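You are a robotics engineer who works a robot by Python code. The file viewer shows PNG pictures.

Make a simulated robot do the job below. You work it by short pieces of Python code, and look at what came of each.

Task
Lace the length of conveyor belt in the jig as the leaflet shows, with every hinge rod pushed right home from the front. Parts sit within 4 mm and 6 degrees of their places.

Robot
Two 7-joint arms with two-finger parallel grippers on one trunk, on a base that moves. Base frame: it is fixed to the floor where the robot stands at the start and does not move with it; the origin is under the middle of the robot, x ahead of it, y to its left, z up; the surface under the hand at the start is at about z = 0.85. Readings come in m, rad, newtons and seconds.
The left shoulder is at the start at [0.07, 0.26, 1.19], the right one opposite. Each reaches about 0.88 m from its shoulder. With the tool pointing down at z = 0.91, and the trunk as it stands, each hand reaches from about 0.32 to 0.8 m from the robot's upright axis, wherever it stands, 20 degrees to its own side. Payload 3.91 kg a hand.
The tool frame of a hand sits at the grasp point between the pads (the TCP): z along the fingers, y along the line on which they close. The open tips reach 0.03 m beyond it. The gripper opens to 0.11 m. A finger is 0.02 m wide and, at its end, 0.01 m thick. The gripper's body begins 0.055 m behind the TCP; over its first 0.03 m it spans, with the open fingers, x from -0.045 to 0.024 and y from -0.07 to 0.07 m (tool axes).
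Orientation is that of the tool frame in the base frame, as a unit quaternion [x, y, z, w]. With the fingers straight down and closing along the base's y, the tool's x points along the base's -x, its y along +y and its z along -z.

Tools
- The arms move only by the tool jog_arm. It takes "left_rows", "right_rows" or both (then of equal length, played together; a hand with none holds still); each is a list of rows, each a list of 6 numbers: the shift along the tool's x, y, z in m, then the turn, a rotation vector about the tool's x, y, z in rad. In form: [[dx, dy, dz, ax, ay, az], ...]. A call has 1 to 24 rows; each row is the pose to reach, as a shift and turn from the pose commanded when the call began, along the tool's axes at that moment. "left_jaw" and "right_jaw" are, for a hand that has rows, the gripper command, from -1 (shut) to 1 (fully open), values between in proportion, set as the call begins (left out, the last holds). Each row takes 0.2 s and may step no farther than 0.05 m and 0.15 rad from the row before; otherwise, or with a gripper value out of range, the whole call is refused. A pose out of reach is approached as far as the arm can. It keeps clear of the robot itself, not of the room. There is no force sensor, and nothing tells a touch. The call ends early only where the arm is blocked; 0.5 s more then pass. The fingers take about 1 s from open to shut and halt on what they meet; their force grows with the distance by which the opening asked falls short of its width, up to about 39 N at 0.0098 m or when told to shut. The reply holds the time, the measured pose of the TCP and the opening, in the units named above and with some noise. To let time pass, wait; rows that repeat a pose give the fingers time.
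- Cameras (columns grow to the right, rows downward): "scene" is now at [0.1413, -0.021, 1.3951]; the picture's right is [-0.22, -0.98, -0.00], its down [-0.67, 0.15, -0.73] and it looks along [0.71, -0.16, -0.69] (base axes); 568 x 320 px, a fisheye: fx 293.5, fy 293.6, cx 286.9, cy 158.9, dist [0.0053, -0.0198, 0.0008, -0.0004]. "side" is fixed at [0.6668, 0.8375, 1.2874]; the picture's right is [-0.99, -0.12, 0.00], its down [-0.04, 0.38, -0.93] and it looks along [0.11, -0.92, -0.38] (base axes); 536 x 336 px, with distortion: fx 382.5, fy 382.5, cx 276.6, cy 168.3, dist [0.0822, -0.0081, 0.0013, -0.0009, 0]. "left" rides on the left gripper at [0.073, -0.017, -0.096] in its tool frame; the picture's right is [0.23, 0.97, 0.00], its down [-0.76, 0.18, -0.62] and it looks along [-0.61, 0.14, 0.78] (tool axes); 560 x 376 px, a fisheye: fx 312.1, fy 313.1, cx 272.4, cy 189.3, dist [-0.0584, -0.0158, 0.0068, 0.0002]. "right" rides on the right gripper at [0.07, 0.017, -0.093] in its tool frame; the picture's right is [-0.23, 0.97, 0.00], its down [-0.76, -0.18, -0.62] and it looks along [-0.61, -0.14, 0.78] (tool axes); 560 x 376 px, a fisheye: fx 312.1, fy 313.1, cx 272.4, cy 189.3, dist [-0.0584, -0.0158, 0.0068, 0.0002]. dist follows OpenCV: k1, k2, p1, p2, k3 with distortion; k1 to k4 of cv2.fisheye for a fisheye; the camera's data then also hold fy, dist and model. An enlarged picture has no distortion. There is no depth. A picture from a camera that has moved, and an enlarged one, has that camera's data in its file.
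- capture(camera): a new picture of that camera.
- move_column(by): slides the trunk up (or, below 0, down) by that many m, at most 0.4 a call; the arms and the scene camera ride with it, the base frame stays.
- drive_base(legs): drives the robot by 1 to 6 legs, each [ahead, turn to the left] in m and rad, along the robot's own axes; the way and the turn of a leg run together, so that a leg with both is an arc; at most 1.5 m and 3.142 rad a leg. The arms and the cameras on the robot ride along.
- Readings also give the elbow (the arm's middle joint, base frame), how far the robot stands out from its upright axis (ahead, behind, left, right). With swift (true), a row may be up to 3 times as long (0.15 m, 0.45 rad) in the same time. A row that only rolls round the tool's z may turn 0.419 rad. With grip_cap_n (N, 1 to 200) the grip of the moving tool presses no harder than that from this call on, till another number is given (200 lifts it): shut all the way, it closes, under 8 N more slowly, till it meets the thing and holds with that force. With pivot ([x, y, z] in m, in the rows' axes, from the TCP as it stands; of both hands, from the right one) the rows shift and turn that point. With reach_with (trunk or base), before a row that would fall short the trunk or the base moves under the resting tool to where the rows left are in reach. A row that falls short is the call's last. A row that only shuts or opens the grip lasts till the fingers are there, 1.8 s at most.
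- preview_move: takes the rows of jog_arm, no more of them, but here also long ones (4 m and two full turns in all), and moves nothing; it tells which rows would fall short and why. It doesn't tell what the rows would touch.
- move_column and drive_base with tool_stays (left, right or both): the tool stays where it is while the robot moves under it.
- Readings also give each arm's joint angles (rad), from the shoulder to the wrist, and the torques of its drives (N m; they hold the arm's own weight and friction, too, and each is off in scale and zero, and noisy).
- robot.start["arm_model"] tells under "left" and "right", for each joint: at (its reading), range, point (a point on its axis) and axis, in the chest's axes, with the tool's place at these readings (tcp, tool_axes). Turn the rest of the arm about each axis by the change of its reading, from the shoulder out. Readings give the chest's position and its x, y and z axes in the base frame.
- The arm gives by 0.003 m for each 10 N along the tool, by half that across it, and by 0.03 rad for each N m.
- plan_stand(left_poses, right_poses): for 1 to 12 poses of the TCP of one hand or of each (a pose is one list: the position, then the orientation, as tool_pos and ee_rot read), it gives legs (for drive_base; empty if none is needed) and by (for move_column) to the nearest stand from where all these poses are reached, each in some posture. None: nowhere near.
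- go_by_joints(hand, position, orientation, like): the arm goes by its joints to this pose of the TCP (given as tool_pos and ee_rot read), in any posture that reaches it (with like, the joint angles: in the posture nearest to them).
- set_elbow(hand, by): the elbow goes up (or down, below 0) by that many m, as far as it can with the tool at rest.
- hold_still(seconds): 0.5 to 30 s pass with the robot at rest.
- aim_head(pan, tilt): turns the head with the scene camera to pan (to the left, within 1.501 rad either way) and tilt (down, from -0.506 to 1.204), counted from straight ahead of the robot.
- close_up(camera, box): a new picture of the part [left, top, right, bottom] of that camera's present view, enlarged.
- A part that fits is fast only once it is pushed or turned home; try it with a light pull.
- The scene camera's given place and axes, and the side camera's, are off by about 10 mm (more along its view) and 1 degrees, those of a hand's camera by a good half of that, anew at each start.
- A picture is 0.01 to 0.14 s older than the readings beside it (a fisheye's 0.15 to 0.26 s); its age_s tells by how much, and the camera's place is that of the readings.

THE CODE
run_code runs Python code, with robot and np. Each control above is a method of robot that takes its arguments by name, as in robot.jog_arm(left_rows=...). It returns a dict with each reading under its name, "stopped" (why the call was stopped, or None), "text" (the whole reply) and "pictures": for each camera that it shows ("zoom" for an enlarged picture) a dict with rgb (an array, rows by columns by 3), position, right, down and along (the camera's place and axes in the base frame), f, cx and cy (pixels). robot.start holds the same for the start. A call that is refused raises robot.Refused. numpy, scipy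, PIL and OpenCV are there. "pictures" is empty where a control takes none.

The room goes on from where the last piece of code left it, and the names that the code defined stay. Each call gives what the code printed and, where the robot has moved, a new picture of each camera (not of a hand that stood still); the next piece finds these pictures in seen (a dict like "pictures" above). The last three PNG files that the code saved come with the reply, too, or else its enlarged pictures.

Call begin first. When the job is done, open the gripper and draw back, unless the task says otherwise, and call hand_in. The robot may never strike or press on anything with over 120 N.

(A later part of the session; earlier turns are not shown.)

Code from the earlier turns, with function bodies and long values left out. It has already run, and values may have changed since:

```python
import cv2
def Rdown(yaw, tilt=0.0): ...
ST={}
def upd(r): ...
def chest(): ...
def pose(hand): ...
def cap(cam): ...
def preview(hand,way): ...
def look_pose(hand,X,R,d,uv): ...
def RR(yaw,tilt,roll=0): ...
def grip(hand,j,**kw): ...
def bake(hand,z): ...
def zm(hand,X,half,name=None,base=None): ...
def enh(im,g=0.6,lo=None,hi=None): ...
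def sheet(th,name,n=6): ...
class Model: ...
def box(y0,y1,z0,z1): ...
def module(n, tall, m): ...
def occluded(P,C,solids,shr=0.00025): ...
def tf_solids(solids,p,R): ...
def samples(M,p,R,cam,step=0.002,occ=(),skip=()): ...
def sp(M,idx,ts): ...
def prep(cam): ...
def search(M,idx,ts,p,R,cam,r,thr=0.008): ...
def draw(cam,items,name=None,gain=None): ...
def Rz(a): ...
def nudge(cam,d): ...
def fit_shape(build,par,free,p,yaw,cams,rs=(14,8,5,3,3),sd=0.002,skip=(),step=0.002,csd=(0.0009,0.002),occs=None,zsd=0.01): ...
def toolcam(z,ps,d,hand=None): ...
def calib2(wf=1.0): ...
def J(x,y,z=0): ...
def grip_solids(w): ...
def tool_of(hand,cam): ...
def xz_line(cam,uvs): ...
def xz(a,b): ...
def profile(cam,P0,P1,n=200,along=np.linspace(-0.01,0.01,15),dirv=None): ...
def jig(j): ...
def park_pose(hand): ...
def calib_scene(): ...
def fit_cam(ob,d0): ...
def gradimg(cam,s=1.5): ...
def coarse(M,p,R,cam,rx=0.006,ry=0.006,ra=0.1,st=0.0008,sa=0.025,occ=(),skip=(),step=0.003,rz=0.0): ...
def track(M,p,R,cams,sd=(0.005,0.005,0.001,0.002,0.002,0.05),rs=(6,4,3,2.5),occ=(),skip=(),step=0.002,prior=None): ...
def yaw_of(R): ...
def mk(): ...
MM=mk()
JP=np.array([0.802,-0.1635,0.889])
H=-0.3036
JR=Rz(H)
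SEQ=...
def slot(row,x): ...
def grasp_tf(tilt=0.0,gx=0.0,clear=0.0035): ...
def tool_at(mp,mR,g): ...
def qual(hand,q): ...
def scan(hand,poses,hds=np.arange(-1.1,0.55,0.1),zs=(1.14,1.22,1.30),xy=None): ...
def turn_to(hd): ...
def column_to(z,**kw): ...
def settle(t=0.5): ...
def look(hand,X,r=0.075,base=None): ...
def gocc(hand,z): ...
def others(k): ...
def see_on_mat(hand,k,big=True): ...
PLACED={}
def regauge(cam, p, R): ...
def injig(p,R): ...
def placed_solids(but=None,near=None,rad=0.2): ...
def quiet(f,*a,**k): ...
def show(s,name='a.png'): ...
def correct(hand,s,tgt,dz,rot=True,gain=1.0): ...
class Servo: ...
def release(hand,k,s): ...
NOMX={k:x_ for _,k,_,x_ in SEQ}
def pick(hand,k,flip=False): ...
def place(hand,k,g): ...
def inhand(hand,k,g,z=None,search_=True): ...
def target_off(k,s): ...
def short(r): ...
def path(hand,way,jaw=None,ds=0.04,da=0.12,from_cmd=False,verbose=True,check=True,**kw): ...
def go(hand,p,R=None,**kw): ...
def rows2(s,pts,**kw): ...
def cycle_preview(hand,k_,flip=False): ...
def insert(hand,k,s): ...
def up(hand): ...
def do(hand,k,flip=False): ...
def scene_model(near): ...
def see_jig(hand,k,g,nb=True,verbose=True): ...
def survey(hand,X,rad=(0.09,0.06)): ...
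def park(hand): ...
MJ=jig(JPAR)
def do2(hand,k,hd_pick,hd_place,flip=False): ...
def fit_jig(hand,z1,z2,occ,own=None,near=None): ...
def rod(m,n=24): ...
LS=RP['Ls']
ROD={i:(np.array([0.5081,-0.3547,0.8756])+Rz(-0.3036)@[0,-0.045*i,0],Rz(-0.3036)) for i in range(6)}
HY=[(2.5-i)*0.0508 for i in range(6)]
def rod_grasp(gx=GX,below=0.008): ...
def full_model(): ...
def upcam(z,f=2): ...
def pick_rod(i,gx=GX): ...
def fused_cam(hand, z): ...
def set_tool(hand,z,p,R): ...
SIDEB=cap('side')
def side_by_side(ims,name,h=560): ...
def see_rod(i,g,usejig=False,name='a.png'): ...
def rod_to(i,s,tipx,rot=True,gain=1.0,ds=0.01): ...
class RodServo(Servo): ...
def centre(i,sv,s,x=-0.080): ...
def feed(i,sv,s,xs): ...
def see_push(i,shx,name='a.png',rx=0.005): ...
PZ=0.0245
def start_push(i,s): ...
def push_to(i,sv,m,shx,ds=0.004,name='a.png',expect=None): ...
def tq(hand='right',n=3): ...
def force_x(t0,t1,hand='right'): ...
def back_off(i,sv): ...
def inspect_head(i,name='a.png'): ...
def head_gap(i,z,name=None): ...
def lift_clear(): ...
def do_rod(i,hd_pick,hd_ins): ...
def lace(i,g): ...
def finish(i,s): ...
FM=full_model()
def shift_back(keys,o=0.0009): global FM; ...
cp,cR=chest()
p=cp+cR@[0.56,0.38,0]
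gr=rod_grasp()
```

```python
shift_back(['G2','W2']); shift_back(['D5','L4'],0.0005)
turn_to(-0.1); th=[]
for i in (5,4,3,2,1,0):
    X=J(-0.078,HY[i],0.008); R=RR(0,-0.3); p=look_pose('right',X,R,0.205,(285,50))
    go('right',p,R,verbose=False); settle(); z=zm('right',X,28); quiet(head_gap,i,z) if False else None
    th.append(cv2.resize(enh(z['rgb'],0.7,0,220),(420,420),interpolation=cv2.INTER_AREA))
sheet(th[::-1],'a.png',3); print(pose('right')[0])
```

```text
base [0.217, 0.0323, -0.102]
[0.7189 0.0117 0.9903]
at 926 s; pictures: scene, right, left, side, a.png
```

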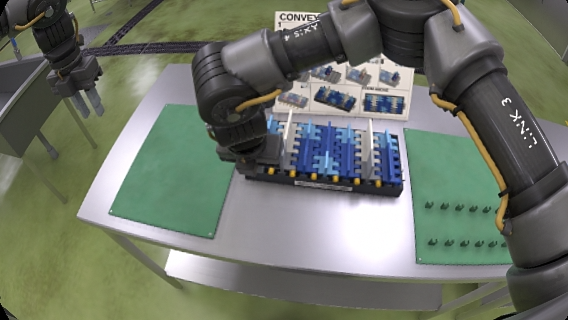

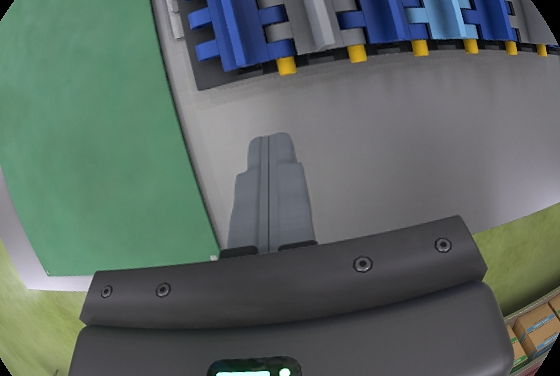

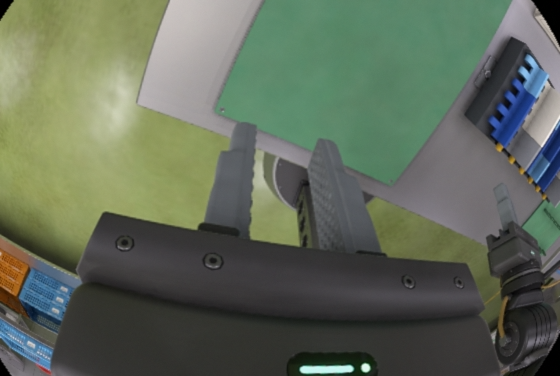

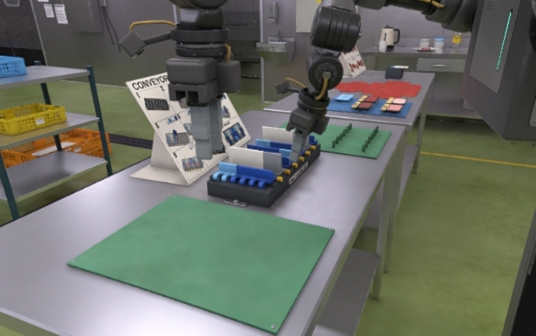

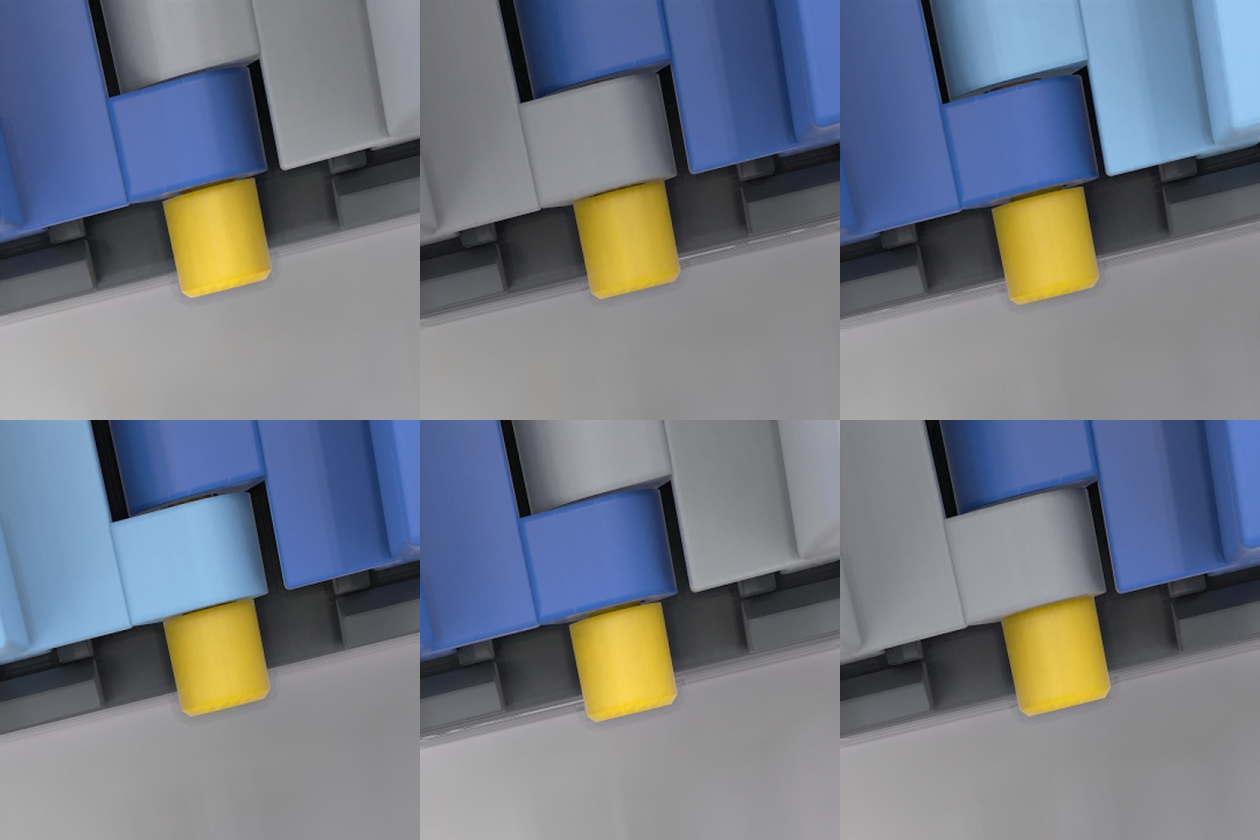

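```python
th=[]
for i in (0,2,4):
    R=Rdown(H+np.pi,0)
    if not path('right',[(J(-0.13,HY[i],0.09),R),(J(-0.12,HY[i],0.0082+PZ+0.002),R)],verbose=False): break
    m=see_push(i,-0.0748,rx=0.0); sv=Servo('right',m['t'],m['tool'][1])
    sv.to([-0.103,HY[i],0.0082+PZ]); m=see_push(i,-0.0748,rx=0.0); sv.seen(m['t']); t0=tq(n=2)
    sv.to([-0.0885,HY[i],0.0082+PZ],ds=0.002); print('   force %.1f'%force_x(t0,tq(n=2))[0]); m=see_push(i,-0.0746,rx=0.0)
    sv.to([-0.125,HY[i],0.0082+PZ],ds=0.006); lift_clear()
for i in (5,4,3,2,1,0):
    X=J(-0.078,HY[i],0.008); R=RR(0,-0.3); p=look_pose('right',X,R,0.205,(285,50))
    go('right',p,R,verbose=False); settle(); z=zm('right',X,28)
    th.append(cv2.resize(enh(z['rgb'],0.7,0,220),(420,420),interpolation=cv2.INTER_AREA))
sheet(th[::-1],'c.png',3)
```

```text
rod 0 shoulder [-74.64  -0.48  -0.51] tool [-120.36   -1.11   27.89] head-finger gap 24.7 87 0.75 jig [ 0.6 -0.3  0.4] 1411 0.70
rod 0 shoulder [-74.64  -0.52  -0.5 ] tool [-102.94    0.73   24.16] head-finger gap 7.3 62 0.77 jig [ 0.8 -0.3 -0.4] 1724 0.65
   force 11.5
rod 0 shoulder [-74.6   -0.44  -0.56] tool [-95.66   0.45  23.63] head-finger gap 0.1 17 0.88 jig [ 0.3 -0.3  0.4] 1731 0.62
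rod 2 shoulder [-74.79  -0.16  -0.51] tool [-117.4    -3.97   28.12] head-finger gap 21.6 84 0.86 jig [-0.3  0.1 -0. ] 1683 0.66
rod 2 shoulder [-7.483e+01 -3.000e-02 -4.200e-01] tool [-103.6    -0.23   23.7 ] head-finger gap 7.8 69 0.78 jig [ 0.1 -0.6 -0.5] 2089 0.66
   force 10.8
rod 2 shoulder [-7.46e+01 -5.00e-02 -3.70e-01] tool [-95.32   0.28  23.51] head-finger gap -0.3 15 0.73 jig [0.2 0.2 0.3] 2094 0.67
rod 4 shoulder [-74.85   0.08  -0.38] tool [-122.61   -3.58   27.22] head-finger gap 26.8 84 0.77 jig [-0.6  0.   0. ] 1747 0.69
rod 4 shoulder [-7.483e+01  6.000e-02 -3.500e-01] tool [-101.87    1.77   25.52] head-finger gap 6.0 57 0.7 jig [ 0.1 -0.8  0.1] 2252 0.68
   force 14.5
rod 4 shoulder [-74.6    0.18  -0.29] tool [-95.11   1.61  25.3 ] head-finger gap -0.5 15 0.8 jig [ 0.  -0.4 -0.4] 2284 0.65
at 967 s; pictures: scene, right, side, a.png, c.png
```

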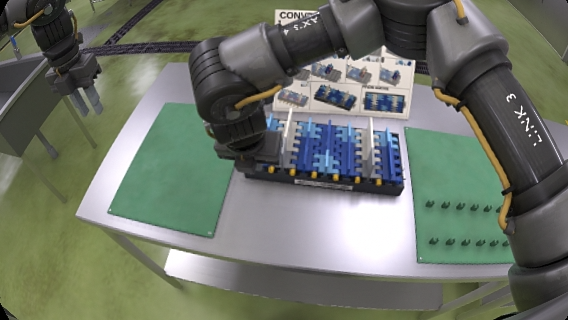

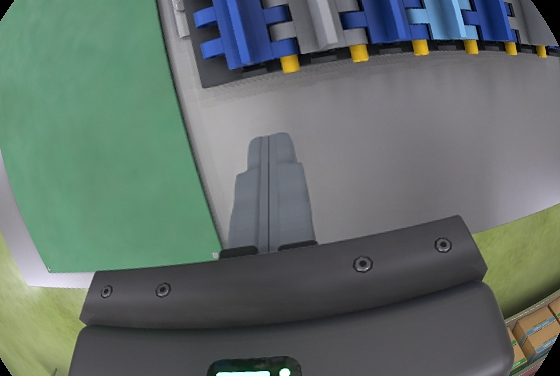

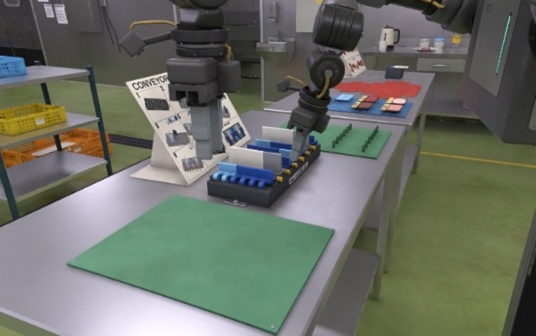

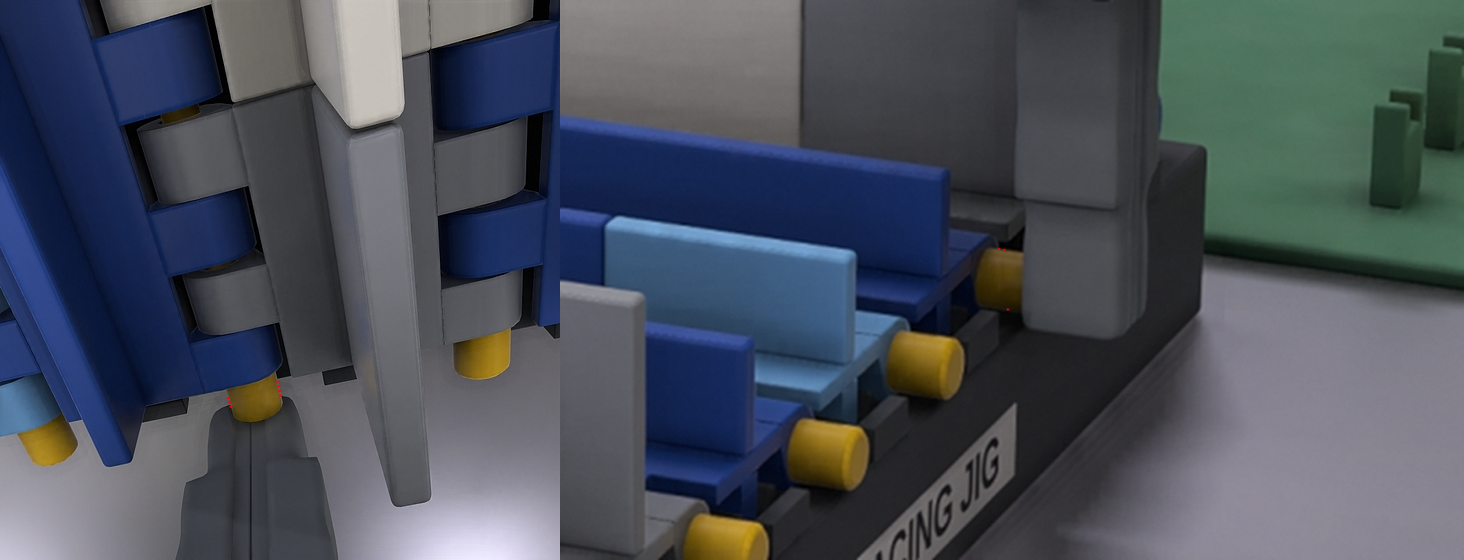

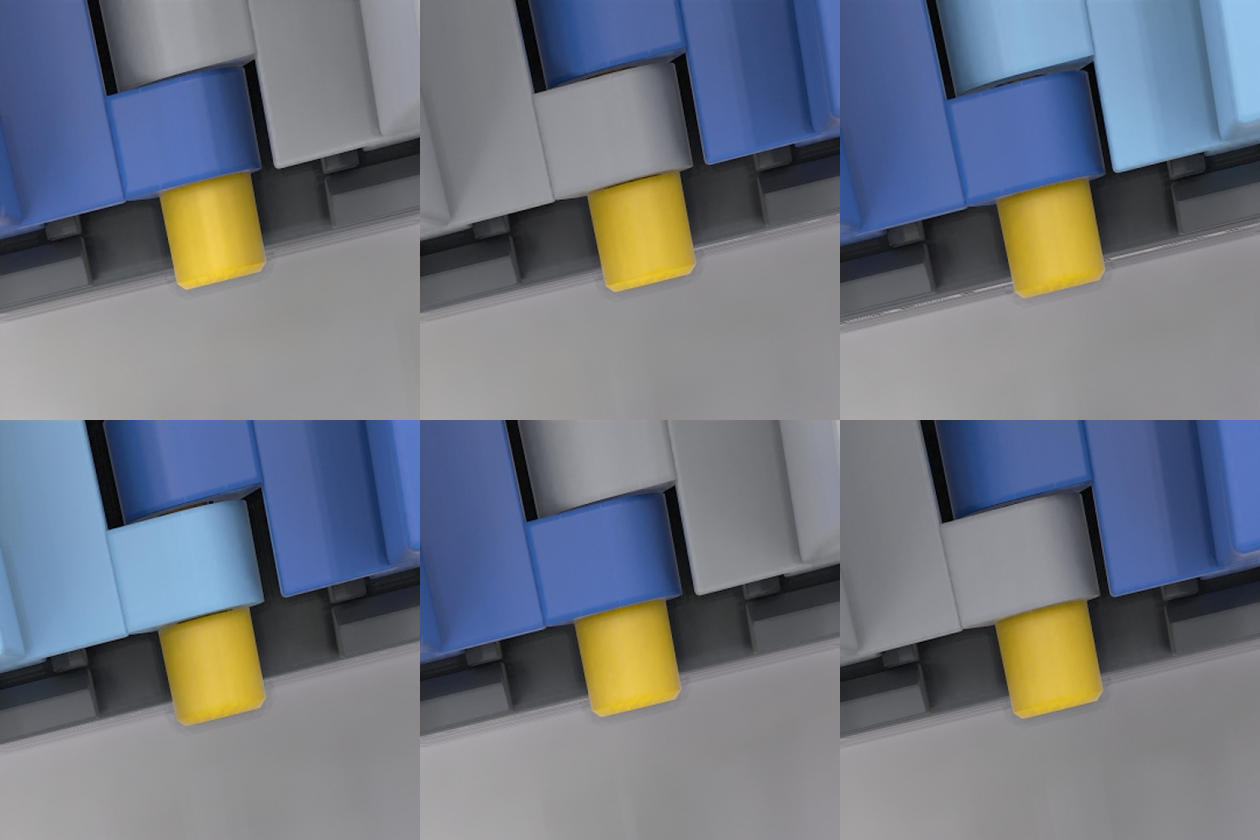

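```python
p0,R0=pose('right'); go('right',p0+[-0.03,0,0.05],R0,verbose=False)
turn_to(-0.3); park('right'); park('left')
grip('right',1,grip_cap_n=200); grip('left',1)
upd(robot.aim_head(pan=0.0,tilt=0.85)); settle(2)
b=cap('scene'); zs=[zm('scene',J(0,y,0.015),42,base=b) for y in(0.125,0,-0.125)]
p,R=coarse(FM,JP,JR,zs[1],rx=0.004,ry=0.004,ra=0.0,step=0.006)
p,R,info=track(FM,p,R,zs,sd=(0.004,0.004,0.004,0.004,0.004,0.01),step=0.004,rs=(5,4,3,2.5)); print('scene vs stored jig',((p-JP)*1e3).round(1),info['inl'])
zs=[regauge(z,p,R) for z in zs]; zd=[zm('side',J(0.0,0.1,0.015),45,base=SIDEB),zm('side',J(0,-0.08,0.015),36,base=SIDEB)]
items=[]
for row,k,_,x_ in SEQ:
    oc=placed_solids(k)+tf_solids(MJ.solids,JP,JR)
    p2,R2,inf=track(MM[k[0]],*PLACED[k],zs+zd,sd=(0.003,0.003,0.003,0.03,0.03,0.03),occ=oc,rs=(5,4,3,2.5)); a,r=injig(p2,R2)
    print('row',row,k,'off mm',((a-[x_,(4-row)*0.0508,0.008])*1e3).round(1),'deg %.1f'%np.degrees(np.linalg.norm(r)),inf['n'],inf['inl'])
z1=zm('scene',J(0,0,0.01),88,base=b); z2=zm('scene',[0.985,-0.27,0.97],75,base=b); sheet([z1['rgb'],z2['rgb']],'a.png',2)
print(pose('left')[0],pose('right')[0],ST['left_grip_width'],ST['right_grip_width'])
```

```text
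base [0.2225, 0.0308, -0.306]
scene vs stored jig [-0.5  0.  -0. ] 0.69
row 1 D1 off mm [1.2 0.1 0.3] deg 0.5 1527 0.83
row 1 L1 off mm [0.8 0.4 0.2] deg 0.3 524 0.85
row 2 G1 off mm [ 0.9 -0.   0.2] deg 0.6 984 0.75
row 2 W1 off mm [0.6 0.  0.4] deg 0.3 937 0.82
row 3 D3 off mm [1.  0.1 0.6] deg 0.4 1429 0.81
row 3 L2 off mm [0.3 0.2 0.9] deg 0.3 507 0.81
row 4 L3 off mm [0.9 0.6 0.4] deg 0.6 754 0.87
row 4 D4 off mm [0.8 0.4 0.2] deg 0.4 709 0.85
row 5 D2 off mm [1.  0.1 0.4] deg 0.8 1583 0.71
row 5 L5 off mm [0.9 0.2 0.2] deg 0.3 618 0.81
row 6 G2 off mm [0.9 0.1 0.2] deg 0.6 927 0.75
row 6 W2 off mm [0.5 0.2 0.6] deg 0.4 984 0.7
row 7 D5 off mm [ 0.7 -0.1  0.3] deg 0.4 901 0.71
row 7 L4 off mm [ 0.9  0.  -0.1] deg 0.5 285 0.81
[0.7718 0.2973 1.102 ] [ 0.5226 -0.5026  1.1001] 0.11 0.1103
at 981 s; pictures: scene, right, left, side, a.png
```

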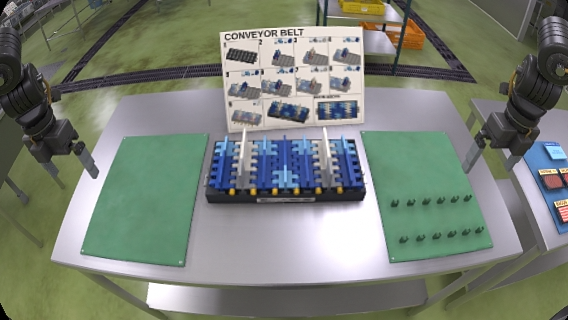

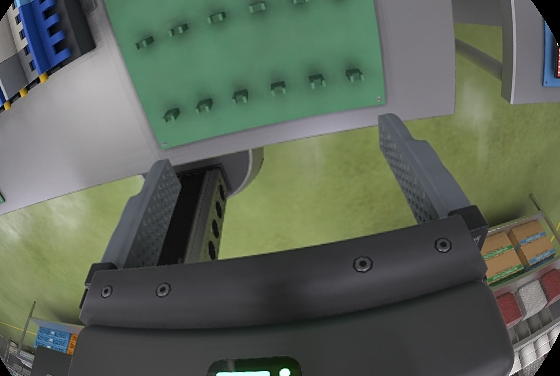

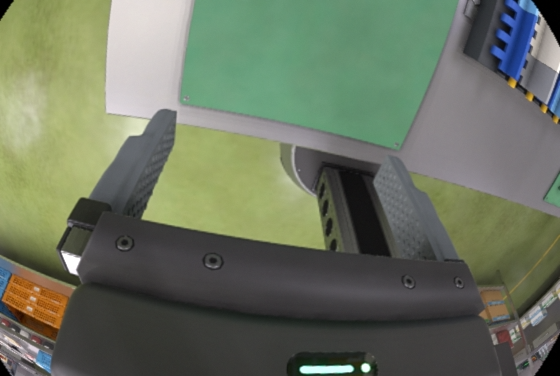

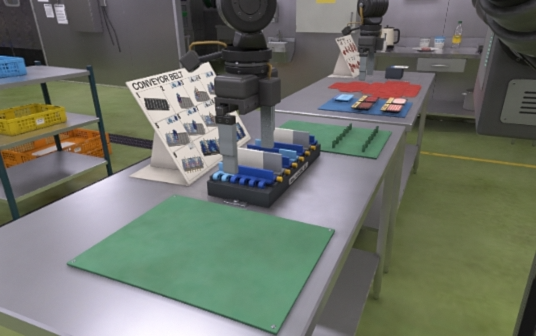

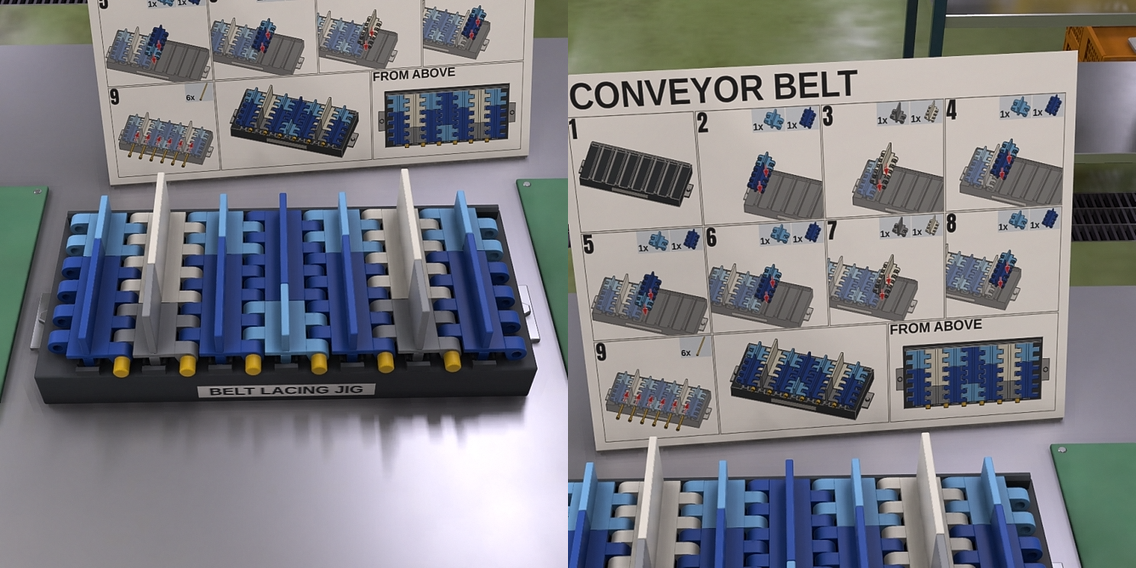

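Request:
hand_in()

```text
Handed in.
```

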